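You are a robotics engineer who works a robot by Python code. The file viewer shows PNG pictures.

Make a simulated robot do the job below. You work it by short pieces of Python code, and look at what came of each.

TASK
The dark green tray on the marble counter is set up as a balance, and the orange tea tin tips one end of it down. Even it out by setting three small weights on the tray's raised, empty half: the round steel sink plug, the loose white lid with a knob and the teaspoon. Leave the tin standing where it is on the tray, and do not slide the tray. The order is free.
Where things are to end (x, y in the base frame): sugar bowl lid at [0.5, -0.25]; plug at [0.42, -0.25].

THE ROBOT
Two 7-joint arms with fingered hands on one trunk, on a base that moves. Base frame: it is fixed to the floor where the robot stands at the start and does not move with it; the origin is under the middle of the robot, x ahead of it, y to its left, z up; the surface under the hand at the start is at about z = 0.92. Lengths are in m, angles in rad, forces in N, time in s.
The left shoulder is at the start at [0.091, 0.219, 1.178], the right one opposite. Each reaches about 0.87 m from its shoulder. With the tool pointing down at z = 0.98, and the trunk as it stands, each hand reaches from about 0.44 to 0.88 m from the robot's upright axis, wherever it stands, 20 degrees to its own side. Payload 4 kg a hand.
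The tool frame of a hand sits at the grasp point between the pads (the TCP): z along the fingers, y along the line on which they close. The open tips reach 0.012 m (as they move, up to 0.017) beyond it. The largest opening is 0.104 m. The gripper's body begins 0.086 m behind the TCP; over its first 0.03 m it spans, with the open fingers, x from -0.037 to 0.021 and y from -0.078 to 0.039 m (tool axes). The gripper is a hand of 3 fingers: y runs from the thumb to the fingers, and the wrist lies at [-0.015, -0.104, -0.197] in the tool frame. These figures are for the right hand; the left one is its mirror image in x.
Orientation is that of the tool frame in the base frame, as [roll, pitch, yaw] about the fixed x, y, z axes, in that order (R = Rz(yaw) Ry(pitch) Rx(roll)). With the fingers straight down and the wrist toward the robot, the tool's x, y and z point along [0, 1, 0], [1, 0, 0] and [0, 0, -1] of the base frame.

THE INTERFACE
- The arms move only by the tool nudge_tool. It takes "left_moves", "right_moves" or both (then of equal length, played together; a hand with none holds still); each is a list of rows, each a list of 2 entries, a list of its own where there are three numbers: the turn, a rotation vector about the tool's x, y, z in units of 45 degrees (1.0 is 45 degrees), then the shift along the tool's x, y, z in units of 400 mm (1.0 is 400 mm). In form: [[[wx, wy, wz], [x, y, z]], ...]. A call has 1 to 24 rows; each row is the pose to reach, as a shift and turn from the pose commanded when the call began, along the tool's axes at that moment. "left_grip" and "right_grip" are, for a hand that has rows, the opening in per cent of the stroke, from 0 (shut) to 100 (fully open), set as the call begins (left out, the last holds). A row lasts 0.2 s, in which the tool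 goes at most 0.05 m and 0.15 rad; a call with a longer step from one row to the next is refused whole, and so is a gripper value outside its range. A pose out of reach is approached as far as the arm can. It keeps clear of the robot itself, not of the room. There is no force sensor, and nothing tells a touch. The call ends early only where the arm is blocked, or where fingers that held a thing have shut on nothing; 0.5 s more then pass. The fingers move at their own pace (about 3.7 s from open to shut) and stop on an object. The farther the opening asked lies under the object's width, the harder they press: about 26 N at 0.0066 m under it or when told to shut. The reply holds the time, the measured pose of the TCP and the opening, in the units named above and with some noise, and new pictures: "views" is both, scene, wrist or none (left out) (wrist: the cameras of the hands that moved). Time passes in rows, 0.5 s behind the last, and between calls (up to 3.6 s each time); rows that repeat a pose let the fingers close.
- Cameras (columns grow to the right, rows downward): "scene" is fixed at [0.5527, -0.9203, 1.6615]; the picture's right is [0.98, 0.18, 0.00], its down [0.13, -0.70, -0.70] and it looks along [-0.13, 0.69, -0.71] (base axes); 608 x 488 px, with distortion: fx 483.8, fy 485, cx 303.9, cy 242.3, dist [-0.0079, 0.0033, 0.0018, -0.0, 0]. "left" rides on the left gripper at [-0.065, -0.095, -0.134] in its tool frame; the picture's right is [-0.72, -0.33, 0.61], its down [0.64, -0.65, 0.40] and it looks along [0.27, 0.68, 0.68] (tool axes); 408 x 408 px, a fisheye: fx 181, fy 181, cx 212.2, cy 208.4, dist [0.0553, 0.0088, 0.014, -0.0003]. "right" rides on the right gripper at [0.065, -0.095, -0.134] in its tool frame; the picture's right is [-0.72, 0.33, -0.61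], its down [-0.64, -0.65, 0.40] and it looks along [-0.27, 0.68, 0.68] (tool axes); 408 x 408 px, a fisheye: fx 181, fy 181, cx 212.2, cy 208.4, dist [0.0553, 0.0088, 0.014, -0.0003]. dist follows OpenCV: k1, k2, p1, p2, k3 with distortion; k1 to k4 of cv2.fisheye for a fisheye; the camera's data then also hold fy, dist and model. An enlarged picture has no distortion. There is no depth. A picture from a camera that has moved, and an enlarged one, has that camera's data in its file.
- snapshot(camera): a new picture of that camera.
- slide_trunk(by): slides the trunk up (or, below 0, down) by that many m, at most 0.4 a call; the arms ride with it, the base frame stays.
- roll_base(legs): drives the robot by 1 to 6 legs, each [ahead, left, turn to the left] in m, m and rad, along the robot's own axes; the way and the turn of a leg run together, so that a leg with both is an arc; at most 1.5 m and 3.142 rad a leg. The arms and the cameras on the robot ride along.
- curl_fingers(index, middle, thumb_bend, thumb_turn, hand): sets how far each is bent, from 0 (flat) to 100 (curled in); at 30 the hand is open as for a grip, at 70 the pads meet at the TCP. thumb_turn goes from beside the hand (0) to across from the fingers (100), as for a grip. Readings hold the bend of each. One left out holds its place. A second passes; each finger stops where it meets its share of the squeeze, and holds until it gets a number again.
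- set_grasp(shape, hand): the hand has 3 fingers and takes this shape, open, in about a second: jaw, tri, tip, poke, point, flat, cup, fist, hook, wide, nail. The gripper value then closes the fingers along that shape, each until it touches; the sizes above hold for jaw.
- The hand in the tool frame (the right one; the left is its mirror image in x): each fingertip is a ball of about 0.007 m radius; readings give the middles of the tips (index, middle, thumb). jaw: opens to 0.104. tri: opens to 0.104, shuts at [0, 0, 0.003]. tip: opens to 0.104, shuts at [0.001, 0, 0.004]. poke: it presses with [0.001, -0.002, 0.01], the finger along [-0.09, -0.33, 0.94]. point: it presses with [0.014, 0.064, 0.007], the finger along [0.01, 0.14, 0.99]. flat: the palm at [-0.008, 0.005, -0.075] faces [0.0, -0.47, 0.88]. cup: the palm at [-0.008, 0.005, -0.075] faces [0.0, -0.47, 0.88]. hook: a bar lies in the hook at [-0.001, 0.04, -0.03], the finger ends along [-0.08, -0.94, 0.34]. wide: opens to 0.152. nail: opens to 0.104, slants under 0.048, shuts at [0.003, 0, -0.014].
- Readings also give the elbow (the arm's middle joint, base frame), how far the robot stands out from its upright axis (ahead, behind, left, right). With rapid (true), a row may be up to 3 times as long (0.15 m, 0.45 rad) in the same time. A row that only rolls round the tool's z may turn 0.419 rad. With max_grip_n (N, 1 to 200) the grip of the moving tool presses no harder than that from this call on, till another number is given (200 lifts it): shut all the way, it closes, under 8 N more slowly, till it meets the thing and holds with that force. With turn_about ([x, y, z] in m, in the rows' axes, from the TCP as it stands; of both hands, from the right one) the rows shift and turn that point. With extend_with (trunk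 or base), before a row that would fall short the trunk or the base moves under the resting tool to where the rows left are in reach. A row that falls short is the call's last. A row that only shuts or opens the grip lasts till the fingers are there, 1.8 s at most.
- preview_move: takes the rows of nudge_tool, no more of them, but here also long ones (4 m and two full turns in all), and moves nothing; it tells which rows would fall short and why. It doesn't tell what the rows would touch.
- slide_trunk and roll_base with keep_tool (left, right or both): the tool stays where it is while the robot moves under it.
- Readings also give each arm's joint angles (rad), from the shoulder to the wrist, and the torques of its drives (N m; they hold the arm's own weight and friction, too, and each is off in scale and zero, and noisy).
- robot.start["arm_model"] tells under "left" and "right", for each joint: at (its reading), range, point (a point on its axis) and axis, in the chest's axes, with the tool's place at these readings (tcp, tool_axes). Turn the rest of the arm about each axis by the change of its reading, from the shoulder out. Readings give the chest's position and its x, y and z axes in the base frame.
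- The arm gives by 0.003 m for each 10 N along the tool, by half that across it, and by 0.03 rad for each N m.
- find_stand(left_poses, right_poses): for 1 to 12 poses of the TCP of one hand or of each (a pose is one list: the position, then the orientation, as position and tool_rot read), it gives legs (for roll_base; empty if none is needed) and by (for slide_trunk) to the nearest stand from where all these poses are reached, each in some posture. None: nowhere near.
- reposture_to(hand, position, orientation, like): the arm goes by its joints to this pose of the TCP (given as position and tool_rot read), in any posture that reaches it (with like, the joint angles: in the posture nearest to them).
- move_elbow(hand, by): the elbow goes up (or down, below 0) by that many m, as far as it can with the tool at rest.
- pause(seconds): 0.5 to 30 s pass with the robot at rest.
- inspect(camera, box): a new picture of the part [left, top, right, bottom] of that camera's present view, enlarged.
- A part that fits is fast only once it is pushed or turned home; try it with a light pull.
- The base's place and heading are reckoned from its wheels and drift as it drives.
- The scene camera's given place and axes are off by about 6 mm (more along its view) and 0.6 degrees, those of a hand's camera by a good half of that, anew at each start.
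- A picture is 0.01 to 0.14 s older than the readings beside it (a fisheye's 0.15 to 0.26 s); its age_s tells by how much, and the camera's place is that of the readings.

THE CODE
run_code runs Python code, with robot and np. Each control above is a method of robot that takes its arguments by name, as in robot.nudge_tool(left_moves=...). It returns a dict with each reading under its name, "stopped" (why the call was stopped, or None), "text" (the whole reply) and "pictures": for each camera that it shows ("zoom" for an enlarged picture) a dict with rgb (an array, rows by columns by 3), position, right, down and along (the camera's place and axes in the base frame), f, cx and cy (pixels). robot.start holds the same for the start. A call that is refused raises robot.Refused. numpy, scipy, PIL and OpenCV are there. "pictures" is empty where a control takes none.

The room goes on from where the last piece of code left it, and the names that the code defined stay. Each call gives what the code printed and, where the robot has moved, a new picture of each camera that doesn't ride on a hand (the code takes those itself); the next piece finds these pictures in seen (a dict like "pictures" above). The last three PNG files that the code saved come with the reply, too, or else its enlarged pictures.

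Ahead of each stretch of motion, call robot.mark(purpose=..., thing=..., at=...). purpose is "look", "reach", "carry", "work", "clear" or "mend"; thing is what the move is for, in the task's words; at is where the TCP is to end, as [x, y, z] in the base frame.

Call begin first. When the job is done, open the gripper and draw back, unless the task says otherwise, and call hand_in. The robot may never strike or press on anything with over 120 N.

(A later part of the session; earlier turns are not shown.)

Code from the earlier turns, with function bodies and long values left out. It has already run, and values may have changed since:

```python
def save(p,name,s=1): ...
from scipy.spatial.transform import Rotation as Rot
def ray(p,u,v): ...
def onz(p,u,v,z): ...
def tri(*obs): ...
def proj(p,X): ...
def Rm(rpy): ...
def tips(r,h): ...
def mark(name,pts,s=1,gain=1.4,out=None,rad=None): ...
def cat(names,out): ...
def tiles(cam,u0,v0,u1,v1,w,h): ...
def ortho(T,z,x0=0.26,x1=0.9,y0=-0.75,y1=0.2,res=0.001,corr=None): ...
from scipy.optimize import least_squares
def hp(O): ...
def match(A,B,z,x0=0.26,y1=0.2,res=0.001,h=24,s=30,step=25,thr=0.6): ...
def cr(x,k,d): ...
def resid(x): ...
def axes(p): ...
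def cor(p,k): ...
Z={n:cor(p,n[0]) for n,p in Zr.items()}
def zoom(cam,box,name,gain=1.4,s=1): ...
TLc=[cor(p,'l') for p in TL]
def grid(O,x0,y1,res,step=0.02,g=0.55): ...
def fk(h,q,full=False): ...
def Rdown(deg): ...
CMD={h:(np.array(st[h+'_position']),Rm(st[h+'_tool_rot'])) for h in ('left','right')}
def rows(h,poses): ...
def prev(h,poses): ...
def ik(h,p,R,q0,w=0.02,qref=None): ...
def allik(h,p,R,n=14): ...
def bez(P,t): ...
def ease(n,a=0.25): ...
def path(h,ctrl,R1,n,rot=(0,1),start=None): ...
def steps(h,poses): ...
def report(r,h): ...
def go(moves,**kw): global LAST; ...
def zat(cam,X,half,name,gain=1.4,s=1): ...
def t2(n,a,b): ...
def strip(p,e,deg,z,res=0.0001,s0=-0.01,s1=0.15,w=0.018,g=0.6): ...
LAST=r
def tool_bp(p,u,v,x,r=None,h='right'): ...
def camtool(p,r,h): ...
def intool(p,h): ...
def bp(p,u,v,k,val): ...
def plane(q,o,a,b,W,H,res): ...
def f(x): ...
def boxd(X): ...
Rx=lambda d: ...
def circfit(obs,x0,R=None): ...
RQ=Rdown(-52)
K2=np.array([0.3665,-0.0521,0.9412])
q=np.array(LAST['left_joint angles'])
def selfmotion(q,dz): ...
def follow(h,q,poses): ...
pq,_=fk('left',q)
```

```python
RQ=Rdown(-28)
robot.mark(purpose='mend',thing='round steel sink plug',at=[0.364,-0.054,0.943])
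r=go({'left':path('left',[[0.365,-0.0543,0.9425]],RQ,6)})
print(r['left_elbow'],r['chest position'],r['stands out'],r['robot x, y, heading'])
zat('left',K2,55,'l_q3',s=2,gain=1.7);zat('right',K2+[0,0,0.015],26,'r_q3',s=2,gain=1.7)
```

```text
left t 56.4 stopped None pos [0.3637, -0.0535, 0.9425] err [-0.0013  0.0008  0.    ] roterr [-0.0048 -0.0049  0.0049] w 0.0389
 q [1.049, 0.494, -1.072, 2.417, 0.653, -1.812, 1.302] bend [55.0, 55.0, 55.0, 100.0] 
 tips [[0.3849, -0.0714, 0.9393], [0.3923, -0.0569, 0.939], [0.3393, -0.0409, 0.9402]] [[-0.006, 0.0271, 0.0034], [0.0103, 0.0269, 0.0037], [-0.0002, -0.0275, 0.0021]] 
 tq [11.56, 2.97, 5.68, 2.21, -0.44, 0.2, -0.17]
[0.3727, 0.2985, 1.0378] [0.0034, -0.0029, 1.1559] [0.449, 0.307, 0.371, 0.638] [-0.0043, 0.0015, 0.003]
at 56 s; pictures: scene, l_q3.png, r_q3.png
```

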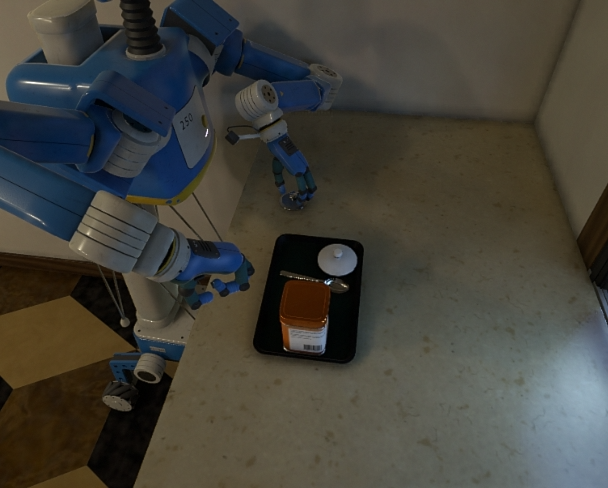

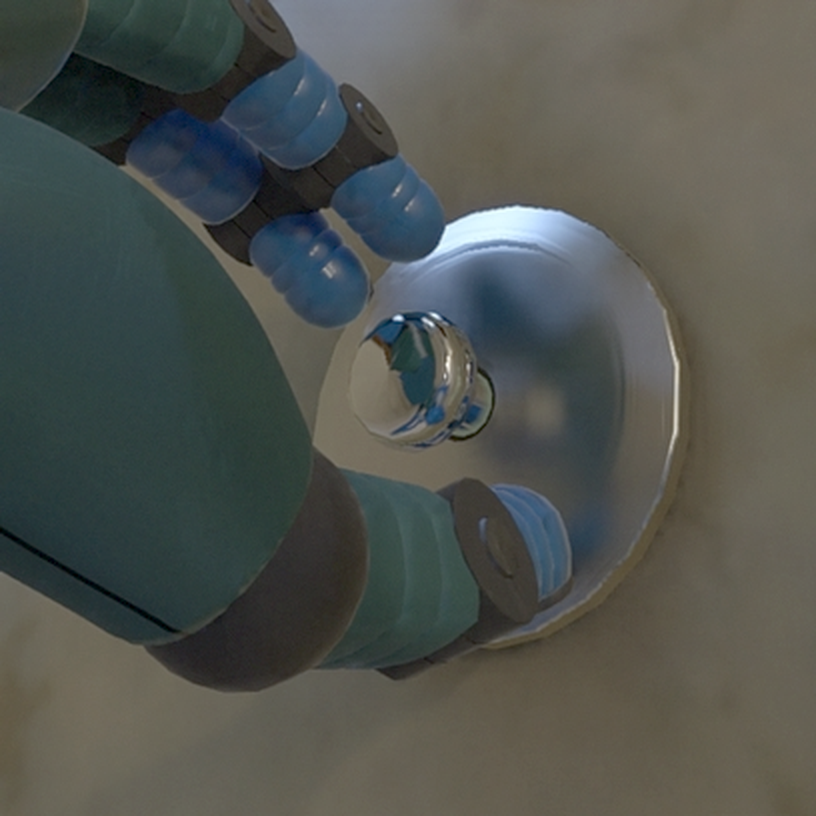

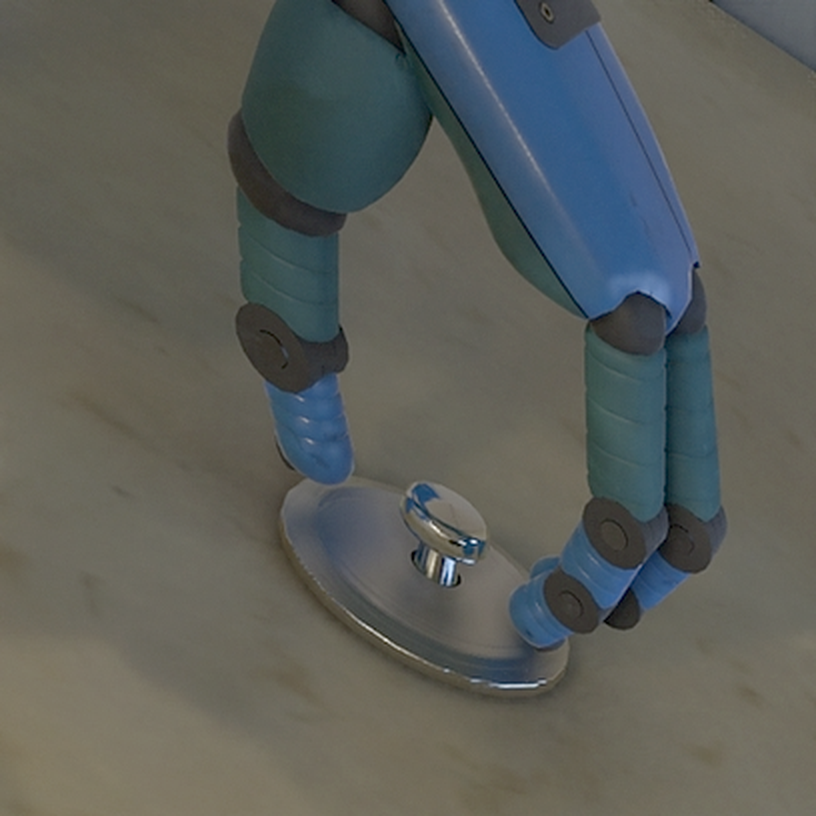

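```python
robot.mark(purpose='reach',thing='round steel sink plug',at=[0.364,-0.054,0.943])
r=go({'left':[CMD['left']]},left_grip=0,max_grip_n=8)
zat('left',K2,55,'l_q4',s=2,gain=1.7);zat('right',K2+[0,0,0.015],26,'r_q4',s=2,gain=1.7);zoom('scene',[262,212,372,300],'s_q4',1.8)
```

```text
left t 58.3 stopped None pos [0.3636, -0.0533, 0.9425] err [-0.0014  0.001   0.    ] roterr [-0.0035 -0.0045  0.0039] w 0.0145
 q [1.049, 0.494, -1.072, 2.417, 0.653, -1.812, 1.3] bend [65.0, 64.0, 65.0, 100.0] 
 tips [[0.3729, -0.0658, 0.9394], [0.3817, -0.0503, 0.9386], [0.3512, -0.048, 0.9388]] [[-0.0067, 0.014, 0.0032], [0.0111, 0.0146, 0.004], [-0.0011, -0.0134, 0.0036]] 
 tq [11.17, 2.76, 5.9, 1.42, -0.37, 0.21, -0.16]
at 58 s; pictures: scene, l_q4.png, r_q4.png, s_q4.png
```

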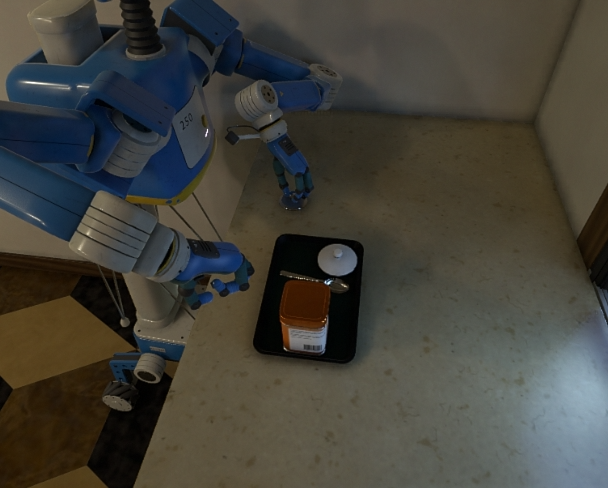

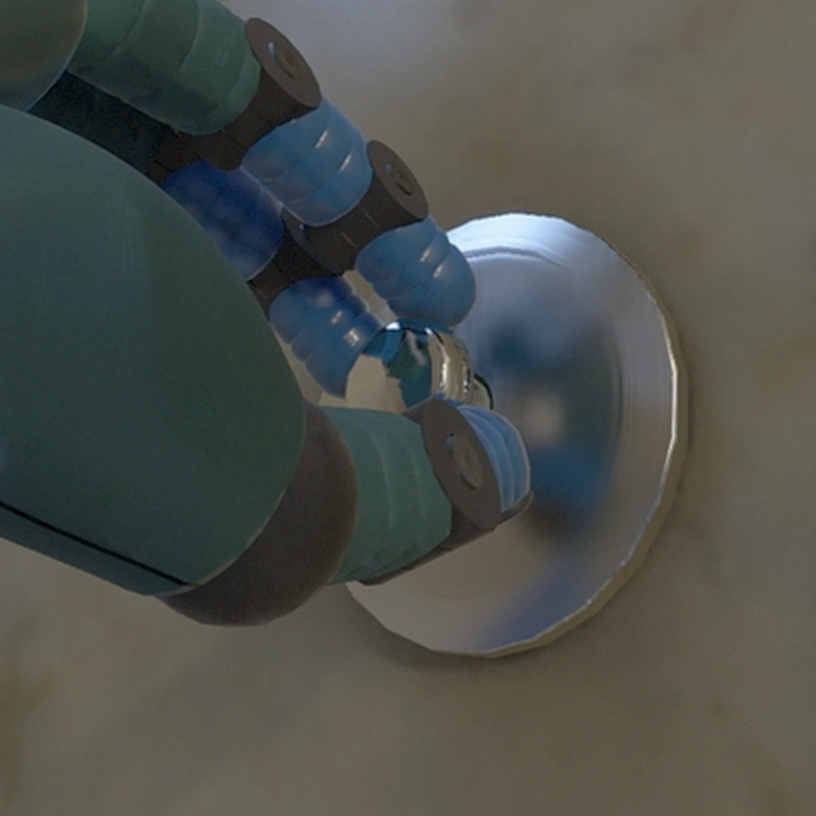

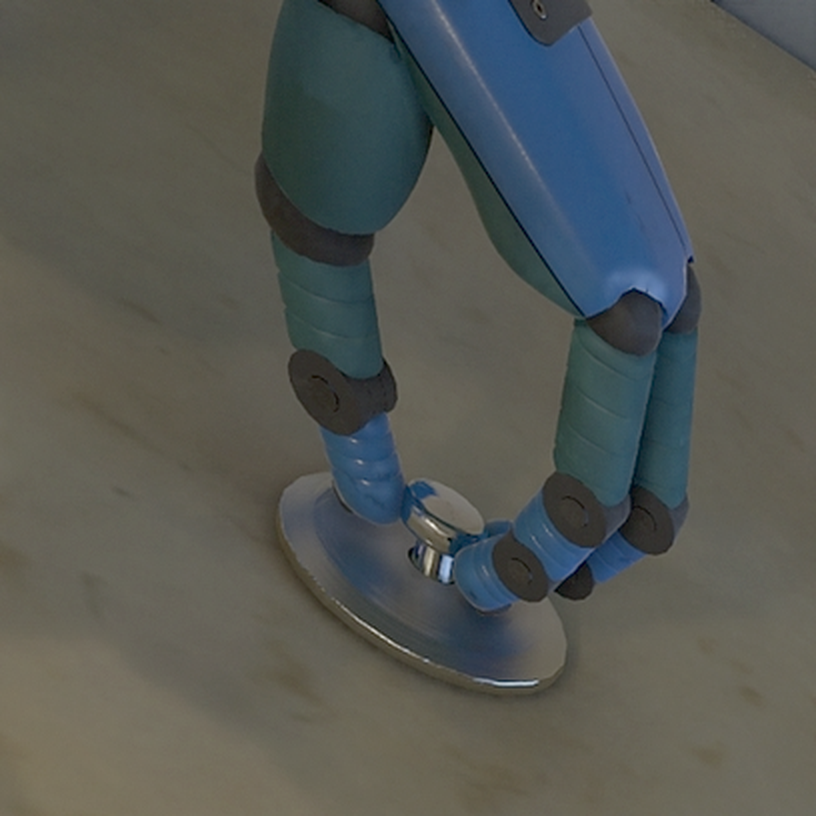

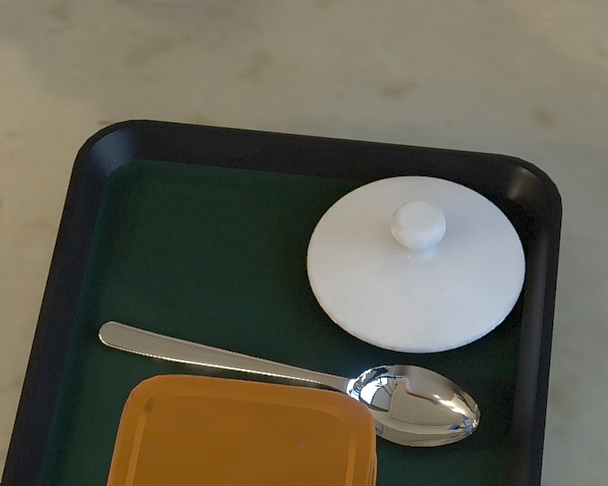

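```python
print('lid edge',onz(Z['s_q4'],307,262,0.9535),'spoon edge',onz(Z['s_q4'],170,336,0.944))
offT=np.array([0.0019,0.0009,0.0225]);RQp=Rx(6.2)@Rdown(-50)
place=np.array([0.417,-0.2505,0.9466])-RQp@offT;print(place)
h=place+[0.0014,-0.001,0];p0=CMD['left'][0]
P11=path('left',[p0+[0,-0.002,0.10],[h[0]-0.01,h[1]+0.03,1.03],[h[0],h[1],1.025],h+[0,0,0.017]],RQp,17,rot=(0.4,0.88))
pv=robot.preview_move(left_moves=rows('left',P11));print(steps('left',P11),pv['text'])
E=np.array([fk('left',x,True)[2][3] for x in follow('left',np.array(LAST['left_joint angles']),P11)]);print(np.hstack([[p for p,_ in P11],E]))
if 'every row is in reach' in pv['text'] and E[:,1].max()<0.31:
    robot.mark(purpose='carry',thing='round steel sink plug',at=place.tolist())
    r=go({'left':P11});X=np.array(r['left_position']);print(r['left_elbow'])
    zat('left',X+[0,0,-0.02],70,'l_q5',gain=1.8,s=2);zoom('scene',[262,212,372,300],'s_q5',1.8);zat('right',X+[0.01,0,-0.02],36,'r_q5',gain=1.8,s=2)
```

```text
lid edge [ 0.4563 -0.2567  0.9535] spoon edge [ 0.4126 -0.2921  0.944 ]
[ 0.415  -0.2535  0.9689]
(np.float64(0.019812107184223673), 0.061981472890782846) every row is in reach
left fingertips at the last pose, as now bent (base frame): [[0.42, -0.268, 0.982], [0.433, -0.257, 0.983], [0.405, -0.244, 0.985]]
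[[ 0.365  -0.0545  0.9464  0.3735  0.2968  1.0388]
 [ 0.3653 -0.0556  0.9549  0.3762  0.2933  1.0429]
 [ 0.3661 -0.0594  0.9675  0.3806  0.2858  1.0493]
 [ 0.3683 -0.0685  0.9827  0.3866  0.2726  1.058 ]
 [ 0.3717 -0.0826  0.9962  0.3922  0.2557  1.067 ]
 [ 0.3758 -0.0991  1.0062  0.3963  0.2383  1.0752]
 [ 0.3803 -0.117   1.0134  0.3989  0.2211  1.0825]
 [ 0.3849 -0.1356  1.0185  0.4008  0.2071  1.0903]
 [ 0.3897 -0.1545  1.0218  0.4017  0.1935  1.0977]
 [ 0.3946 -0.1737  1.0234  0.4018  0.1798  1.1042]
 [ 0.3996 -0.1928  1.0235  0.4009  0.166   1.11  ]
 [ 0.4046 -0.2119  1.0218  0.3991  0.1519  1.115 ]
 [ 0.4096 -0.2306  1.0174  0.3963  0.138   1.1185]
 [ 0.4138 -0.2457  1.009   0.3931  0.1268  1.1186]
 [ 0.4158 -0.2528  0.9982  0.3908  0.1222  1.1145]
 [ 0.4163 -0.2543  0.9898  0.3899  0.122   1.1104]
 [ 0.4164 -0.2545  0.9859  0.3896  0.1224  1.1083]]
left t 62.2 stopped None pos [0.4157, -0.2539, 0.9892] err [-0.0007  0.0006  0.0033] roterr [-0.0038 -0.0039  0.0054] w 0.0134
 q [1.517, 0.091, -1.124, 1.628, 0.977, -1.436, 0.895] bend [66.0, 65.0, 65.0, 100.0] 
 tips [[0.4197, -0.2685, 0.9845], [0.4336, -0.2574, 0.9849], [0.4055, -0.2431, 0.9881]] [[-0.0067, 0.014, 0.0032], [0.0111, 0.0146, 0.004], [-0.0009, -0.0147, 0.0022]] 
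 tq [12.62, 5.27, 8.08, 0.07, -0.2, 0.38, -0.19]
[0.3957, 0.1328, 1.1452]
at 62 s; pictures: scene, l_q5.png, s_q5.png, r_q5.png
```

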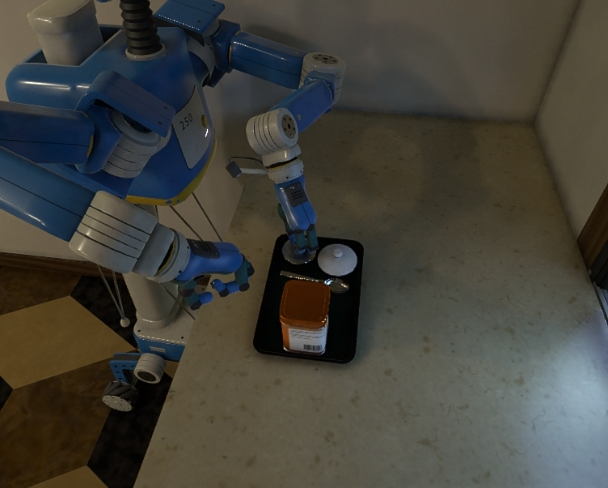

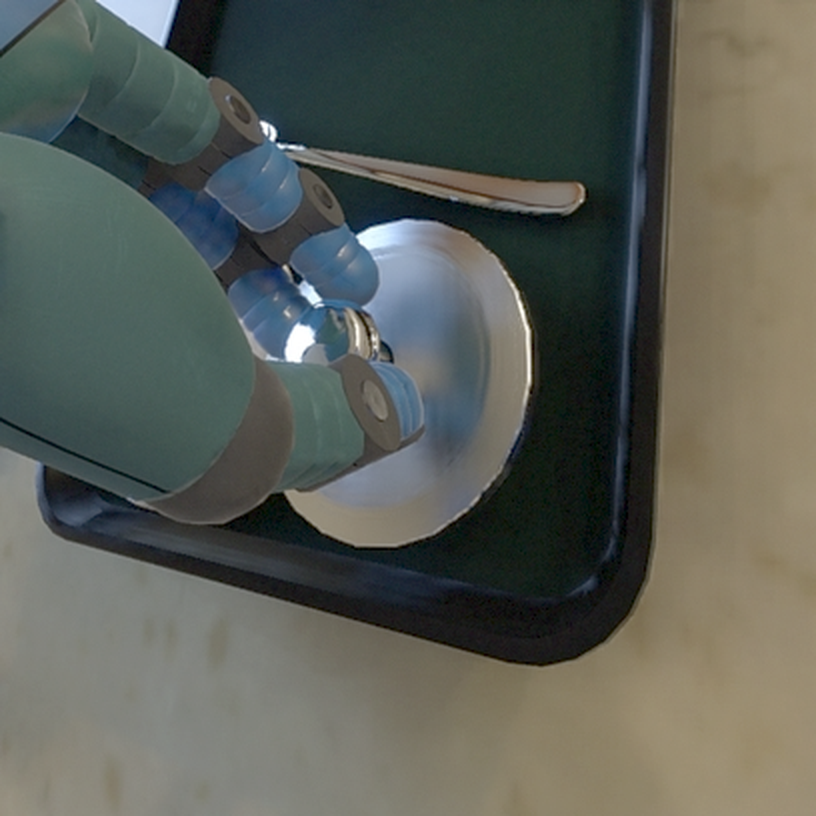

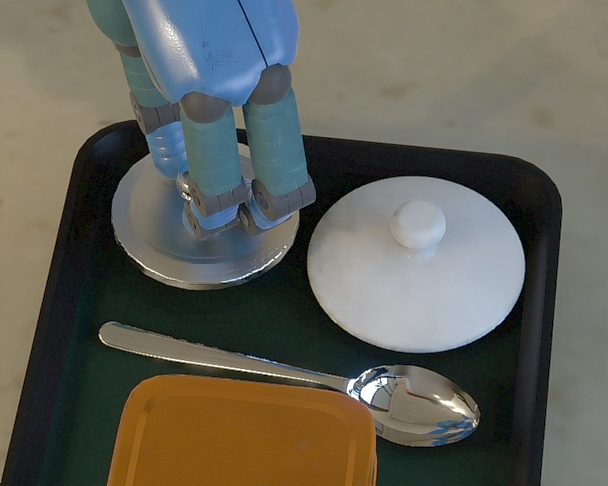

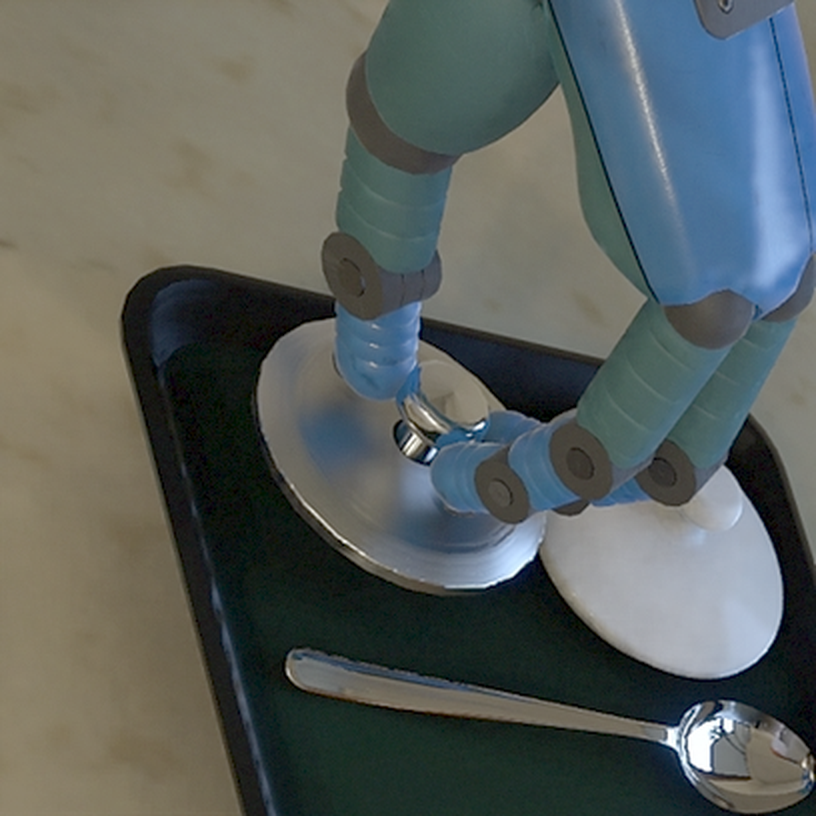

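```python
circfit([(Z['s_q5'],1,[(111,213),(130,168),(299,218),(272,266),(200,286),(140,266)]),(Z['l_q5'],2,[(415,219),(485,250),(533,360),(495,484),(380,547),(295,508),(358,233)]),(Z['r_q5'],2,[(255,395),(300,326),(480,383),(545,530),(470,590),(370,566),(285,485)])],[.417,-.25,.97])
# outline of the tray rim: rounded rectangle fitted to edge pixels
def rr_pts(W,L,r_,n=160):
    out=[]
    for sx,sy,a0 in ((1,1,0),(-1,1,90),(-1,-1,180),(1,-1,270)):
        for a in np.radians(np.linspace(a0,a0+90,7)):
            nv=np.array([np.cos(a),np.sin(a),0]);out.append((np.array([sx*(W/2-r_),sy*(L/2-r_),0])+r_*nv,nv))
    for t in np.linspace(-.9,.9,12):
        for s_ in (1,-1):
            out.append((np.array([s_*W/2,t*(L/2-r_),0]),np.array([s_,0,0.])));out.append((np.array([t*(W/2-r_),s_*L/2,0]),np.array([0,s_,0.])))
    return out
from scipy.ndimage import map_coordinates
def edges(p,x,rng=0.008):
    g=np.log(np.asarray(p['rgb']).astype(float).mean(2)+12);R=Rot.from_rotvec(x[3:6]).as_matrix();out=[]
    for P,n in rr_pts(*x[6:9]):
        uv=np.array([proj(p,x[:3]+R@(P+n*t)) for t in np.linspace(-rng,rng,65)])
        if uv.min()<2 or uv[:,0].max()>g.shape[1]-3 or uv[:,1].max()>g.shape[0]-3: continue
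        v=map_coordinates(g,[uv[:,1],uv[:,0]],order=1);d=v[4:]-v[:-4];k=d.argmax()
        if d[k]>0.35: out.append(uv[k+2])
    return out
def trayfit(ps,x,free=9,rngs=(0.012,0.005,0.003)):
    x=np.array(x,float)
    for rng in rngs:
        rs=[ray(p,*uv) for p in ps for uv in edges(p,x,rng)];O=np.array([a for a,b in rs]);D=np.array([b for a,b in rs])
        def f(y):
            y=np.concatenate([y,x[free:]]);R=Rot.from_rotvec(y[3:6]).as_matrix();n=R[:,2];X=(O+D*(((y[:3]-O)@n)/(D@n))[:,None]-y[:3])@R
            q=np.abs(X[:,:2])-(y[6:8]/2-y[8]);return (np.linalg.norm(np.maximum(q,0),axis=1)+np.minimum(q.max(1),0)-y[8])/0.0005
        s=least_squares(f,x[:free],loss='cauchy');x[:free]=s.x
    print(len(rs),'centre',x[:3],'rot deg',np.degrees(x[3:6]),'size',x[6:],'med mm',np.median(np.abs(s.fun))*.5);return x
TR0=trayfit([Z['s_tray'],Z['r_tray']]+TLc,[0.458,-0.337,0.949,0.108,0,0.025,0.18,0.275,0.02])
```

```text
[ 0.4177 -0.2523  0.9677  0.0005 -0.095   0.034 ] rms mm 0.89
151 centre [ 0.4582 -0.3361  0.9483] rot deg [6.6091 0.2348 1.9712] size [0.1808 0.2712 0.0241] med mm 0.12299504412081885
at 62 s; pictures: none, as the robot has not moved
```

```python
p0,Rc=CMD['left'];pc=p0+[-0.0003,0.001,-0.0185];piv=np.array([0,-0.343,0.932])
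P12=[(p0+(pc-p0)*s,Rc) for s in (0.2,0.55,0.83,1.0)]
for a in (1.3,2.6,3.8,4.8,5.5,5.8): P12.append((piv+Rx(-a)@(pc-piv),Rx(-a)@Rc))
print(P12[-1][0])
robot.mark(purpose='carry',thing='round steel sink plug',at=P12[-1][0].tolist())
r=go({'left':P12});X=np.array(r['left_position'])
zat('left',X+[0,0,-0.02],70,'l_q6',gain=1.8,s=2);zoom('scene',[235,222,385,372],'s_q6',1.8);zoom('right',[115,115,255,255],'r_q6',gain=1.8,s=2)
TR1=trayfit([Z['s_q6'],Z['r_q6']],np.concatenate([TR0[:3],[0.02],TR0[4:]]),free=6)
```

```text
[ 0.4161 -0.2503  0.9582]
left t 64.5 stopped None pos [0.416, -0.2508, 0.9593] err [-0.0001 -0.0005  0.0011] roterr [ 0.0045 -0.0034  0.0039] w 0.0123
 q [1.426, 0.147, -1.173, 1.721, 0.883, -1.333, 0.958] bend [65.0, 65.0, 66.0, 100.0] 
 tips [[0.4198, -0.2655, 0.9548], [0.4339, -0.2547, 0.9553], [0.4061, -0.2391, 0.9563]] [[-0.0066, 0.0137, 0.0043], [0.0111, 0.0146, 0.004], [0.0, -0.0153, 0.0031]] 
 tq [12.87, 4.28, 7.72, 1.02, -0.25, 0.4, -0.28]
98 centre [ 0.4579 -0.3358  0.9456] rot deg [ 1.5366 -0.1637  2.1221] size [0.1808 0.2712 0.0241] med mm 0.21762072307157654
at 65 s; pictures: scene, l_q6.png, s_q6.png, r_q6.png
```

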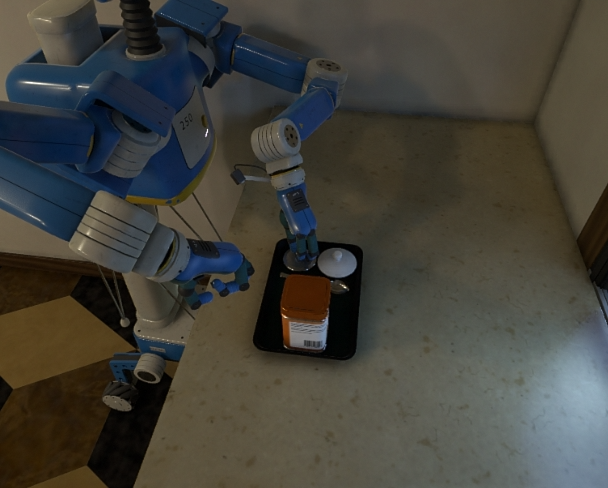

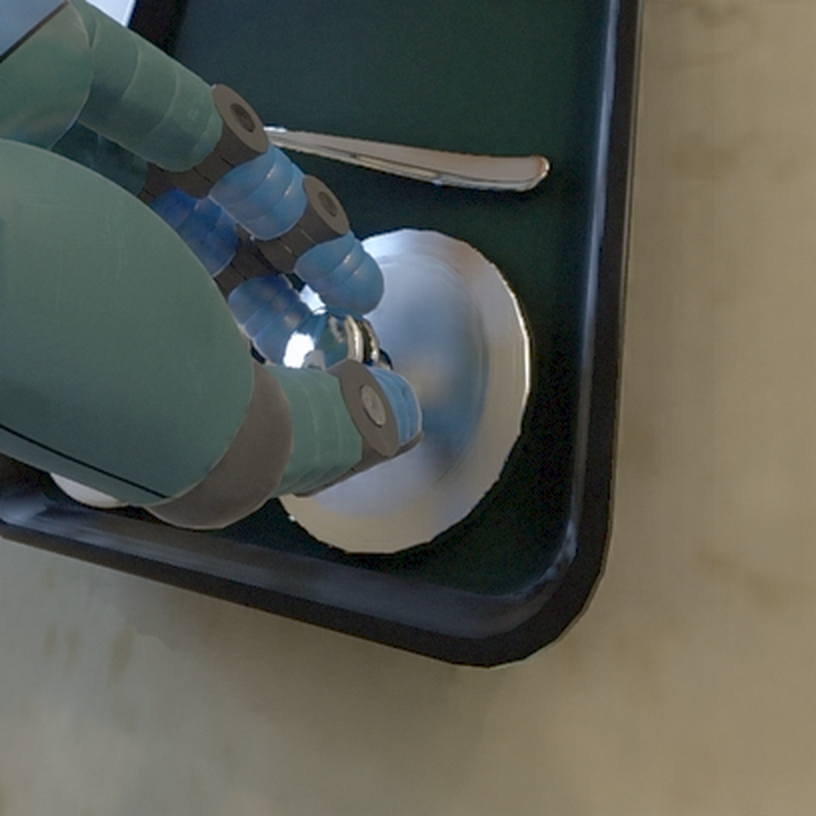

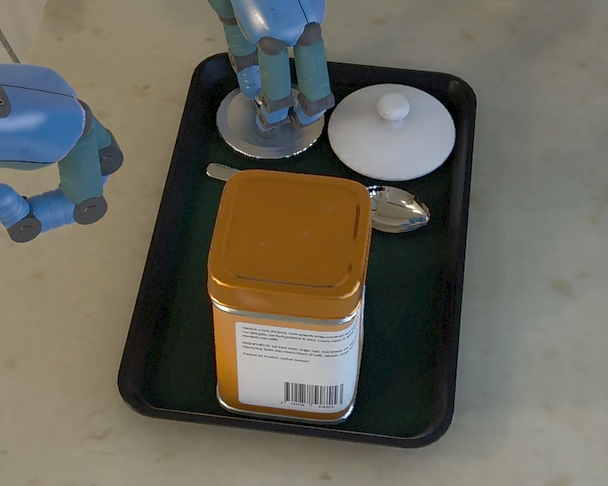

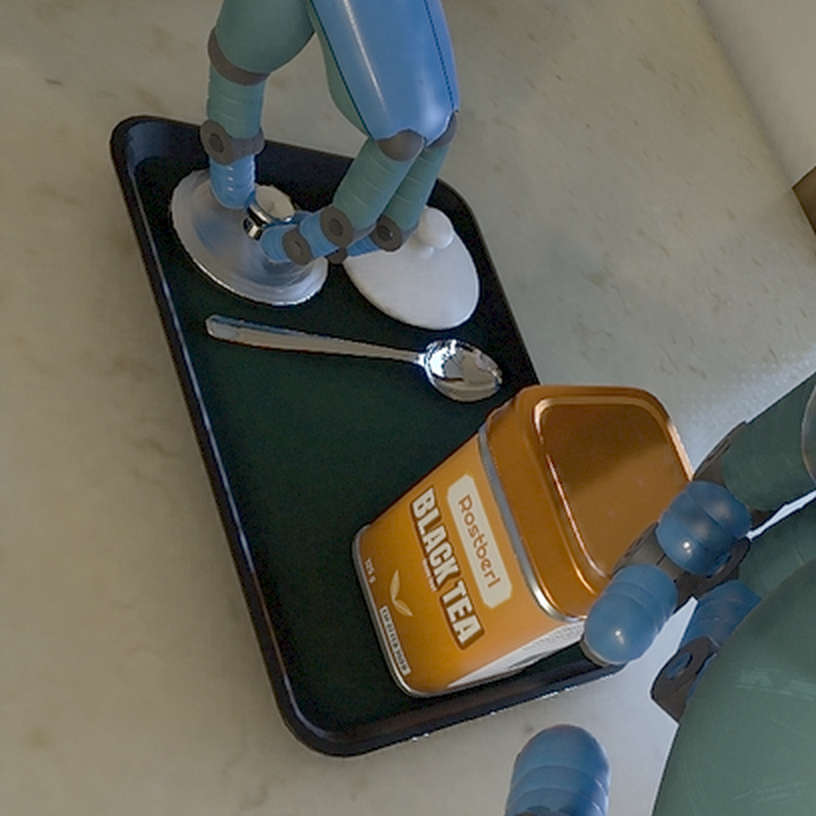

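```python
robot.mark(purpose='clear',thing='round steel sink plug',at=[0.46,-0.13,1.11])
r=go({'left':[CMD['left']]},left_grip=37)
zoom('scene',[235,222,385,372],'s_q7',1.8);zoom('right',[115,115,255,255],'r_q7',gain=1.8,s=2)
TR2=trayfit([Z['s_q7'],Z['r_q7']],TR1,free=6);_=trayfit([Z['s_q7']],TR1,free=6)
```

```text
left t 65.7 stopped None pos [0.416, -0.2508, 0.9594] err [-0.0001 -0.0005  0.0012] roterr [ 0.0046 -0.002   0.0049] w 0.0392
 q [1.426, 0.147, -1.173, 1.719, 0.883, -1.335, 0.958] bend [55.0, 55.0, 53.0, 100.0] 
 tips [[0.4285, -0.2745, 0.9551], [0.4423, -0.2645, 0.9558], [0.3979, -0.23, 0.9561]] [[-0.0058, 0.0262, 0.004], [0.0112, 0.0275, 0.0035], [-0.0004, -0.0275, 0.0035]] 
 tq [12.59, 3.72, 8.05, 1.16, -0.25, 0.37, -0.18]
93 centre [ 0.4576 -0.3353  0.9441] rot deg [ 0.5721 -0.8467  2.0386] size [0.1808 0.2712 0.0241] med mm 0.33971542260742904
59 centre [ 0.458  -0.335   0.9446] rot deg [ 0.5069 -0.0279  2.0191] size [0.1808 0.2712 0.0241] med mm 0.09676341137540567
at 66 s; pictures: scene, s_q7.png, r_q7.png
```

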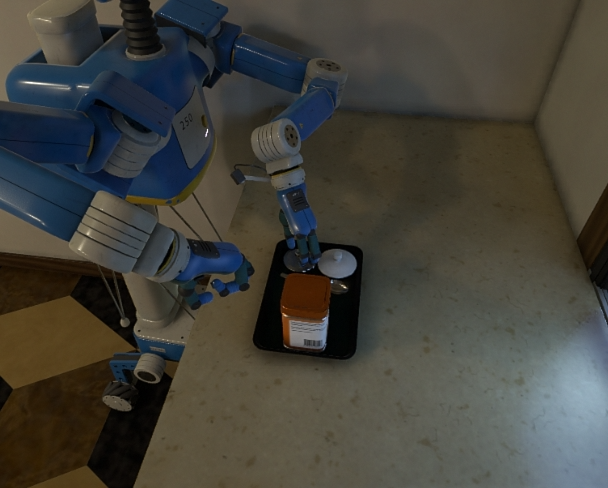

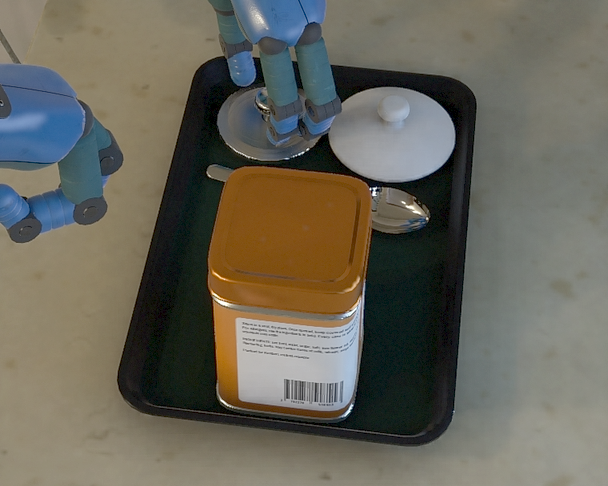

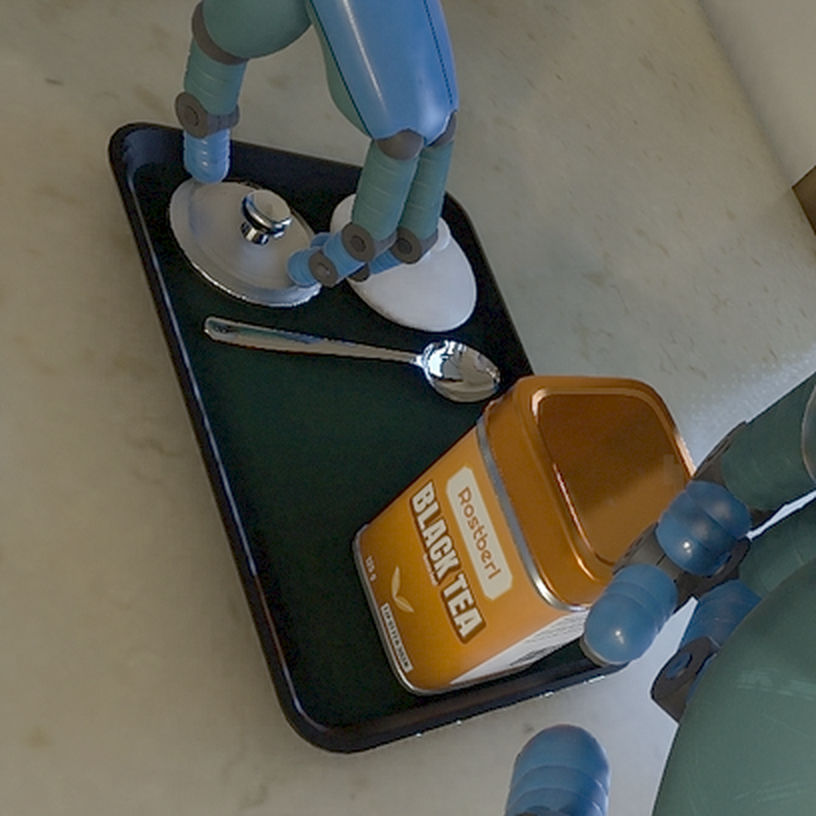

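```python
p0,Rc=CMD['left']
P13=path('left',[p0+[0,0,0.09],[0.45,-0.17,1.10]],Rc,12)
E=np.array([fk('left',x,True)[2][3] for x in follow('left',np.array(LAST['left_joint angles']),P13)]);pv=robot.preview_move(left_moves=rows('left',P13));print(E[:,1].max(),pv['text'])
if 'every row is in reach' in pv['text'] and E[:,1].max()<0.29:
    robot.mark(purpose='clear',thing='round steel sink plug',at=[0.45,-0.17,1.10])
    r=go({'left':P13,'right':[CMD['right']]*12},left_grip=100,right_grip=100)
    zoom('scene',[235,222,385,372],'s_f',1.8);zoom('right',[115,115,255,255],'r_fin',gain=1.8,s=2);zat('left',[0.458,-0.31,0.94],85,'l_fin',gain=1.8,s=2)
    _=trayfit([Z['s_f']],TR2,free=6);_=trayfit([Z['s_f'],Z['r_fin'],Z['l_fin']],TR2,free=6)
```

```text
0.21811676038043634 every row is in reach
left fingertips at the last pose, as now bent (base frame): [[0.461, -0.193, 1.097], [0.474, -0.183, 1.097], [0.43, -0.148, 1.098]]
left t 68.5 stopped None pos [0.4476, -0.1686, 1.1021] err [-0.0024  0.0014  0.0021] roterr [ 0.0023 -0.0039  0.0039] w 0.0968
 q [1.548, 0.387, -0.897, 1.815, 1.185, -1.499, 0.799] bend [31.0, 30.0, 35.0, 97.0] 
 tips [[0.48, -0.2158, 1.0985], [0.4946, -0.2069, 1.098], [0.4091, -0.1229, 1.1012]] [[-0.0058, 0.057, 0.0033], [0.0111, 0.0596, 0.0039], [0.0001, -0.0597, 0.0012]] 
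 tq [13.25, 5.54, 7.57, -0.58, -0.2, 0.4, -0.29]
right t 68.5 stopped None pos [0.3492, -0.4979, 1.1013] err [-0.0008  0.0021  0.0013] roterr [-0.0041 -0.0013 -0.0029] w 0.1019
 q [0.948, 2.429, -1.166, 1.894, -0.426, 1.079, 1.991] bend [30.0, 93.0, 32.0, 97.0] 
 tips [[0.3944, -0.4594, 1.0992], [0.3516, -0.507, 1.1482], [0.304, -0.5355, 1.0995]] [[0.0006, 0.0594, 0.002], [-0.0087, -0.0041, -0.0469], [0.0001, -0.0588, 0.0019]] 
 tq [0.83, 7.6, 6.79, -3.18, 0.49, -0.21, -0.1]
66 centre [ 0.458  -0.3351  0.9448] rot deg [ 0.4651 -0.0239  2.0149] size [0.1808 0.2712 0.0241] med mm 0.0891138296134266
122 centre [ 0.458  -0.3353  0.9448] rot deg [ 0.4925 -0.0704  2.0291] size [0.1808 0.2712 0.0241] med mm 0.17961729334584758
at 70 s; pictures: scene, s_f.png, r_fin.png, l_fin.png
```

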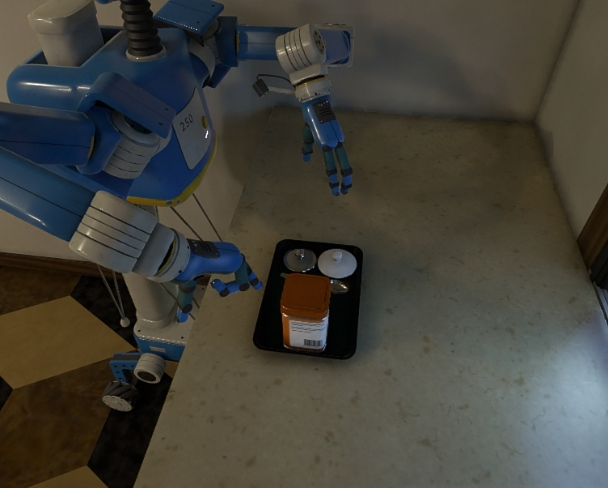

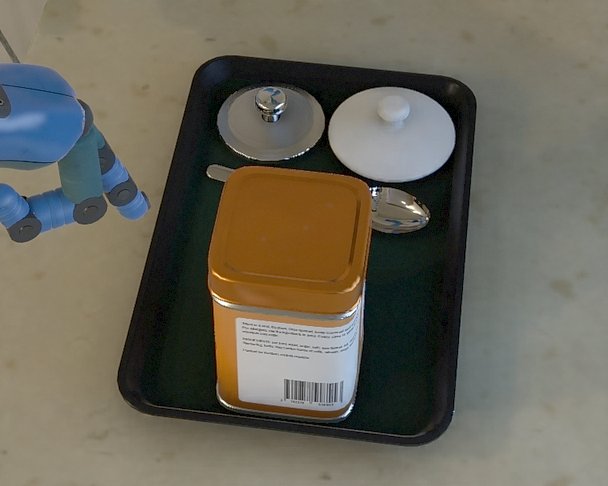

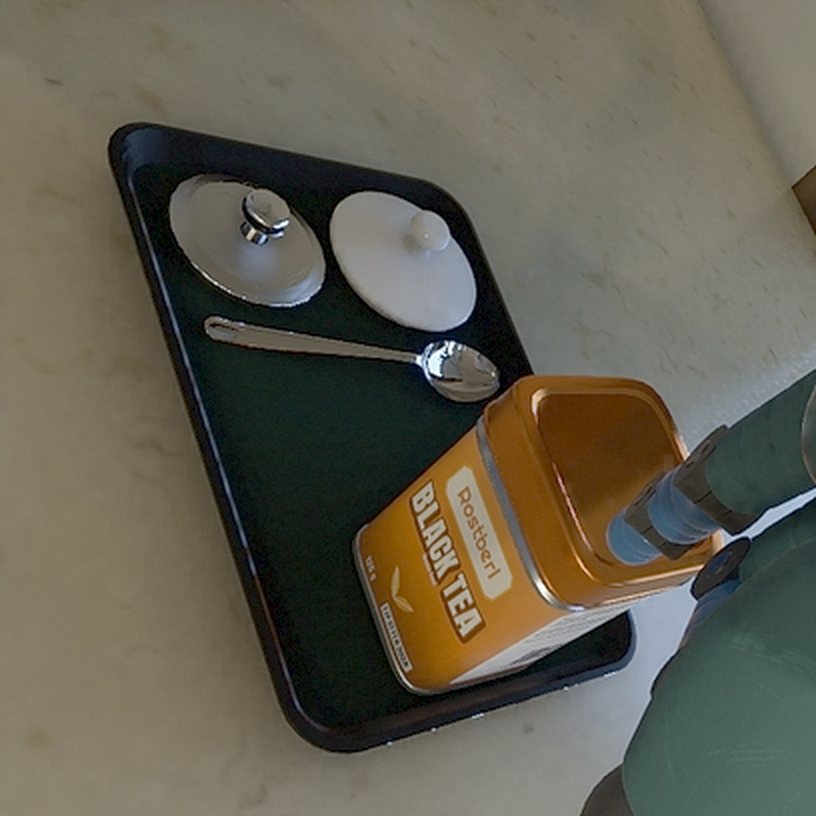

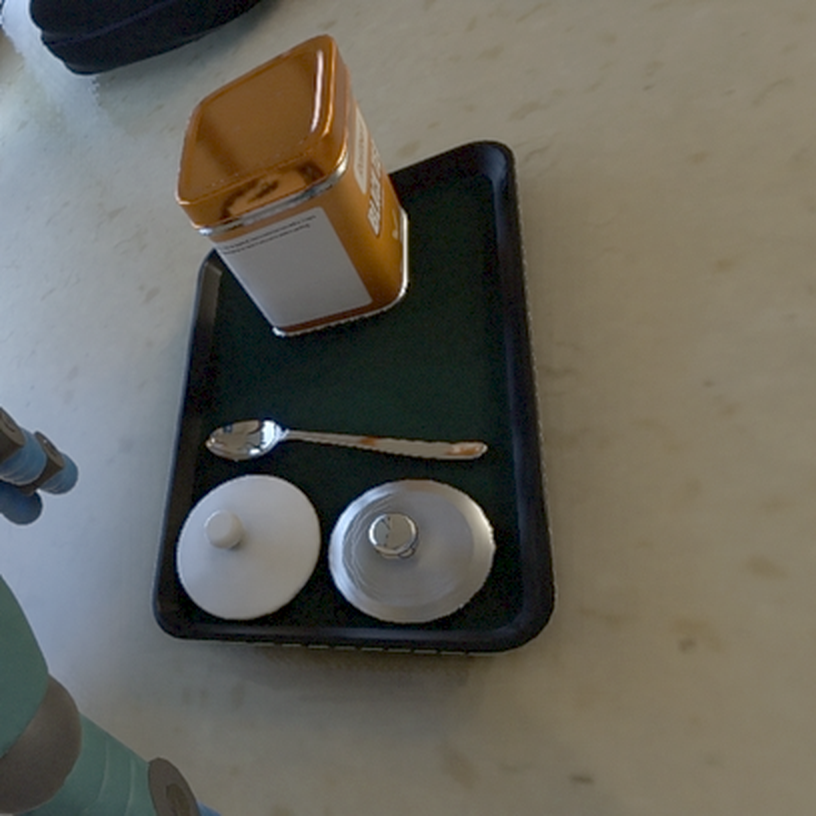

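```python
print('plug',tri((Z['s_f'],270.5,99),(Z['r_fin'],266/2,210/2),(Z['l_fin'],393/2,535/2)))
print('lid',tri((Z['s_f'],393,109),(Z['r_fin'],430/2,231/2),(Z['l_fin'],223/2,530/2)))
print('spoon end',tri((Z['s_f'],207,171),(Z['r_fin'],205/2,326/2),(Z['l_fin'],487/2,449/2)),'tip',tri((Z['s_f'],430,216),(Z['r_fin'],499/2,378/2),(Z['l_fin'],206/2,443/2)))
tin=tri((Z['s_f'],290,230),(Z['l_fin'],262/2,113/2))[0]
print('tin on tray, before/after',Rot.from_rotvec(TR0[3:6]).inv().apply(np.array([0.4609,-0.4297,1.0382])-TR0[:3]),Rot.from_rotvec(_[3:6]).inv().apply(tin-_[:3]))
```

```text
plug (array([ 0.4178, -0.2467,  0.9553]), array([0.0007, 0.0012, 0.0007]))
lid (array([ 0.4947, -0.2488,  0.9634]), array([0.    , 0.0006, 0.0006]))
spoon end (array([ 0.3869, -0.2939,  0.9353]), array([0.0005, 0.0004, 0.0003])) tip (array([ 0.5259, -0.3123,  0.942 ]), array([0.001 , 0.0014, 0.0007]))
tin on tray, before/after [-0.0008 -0.0826  0.1001] [-0.0022 -0.0853  0.1035]
at 70 s; pictures: none, as the robot has not moved
```

Request:
hand_in()

```text
Handed in.
```

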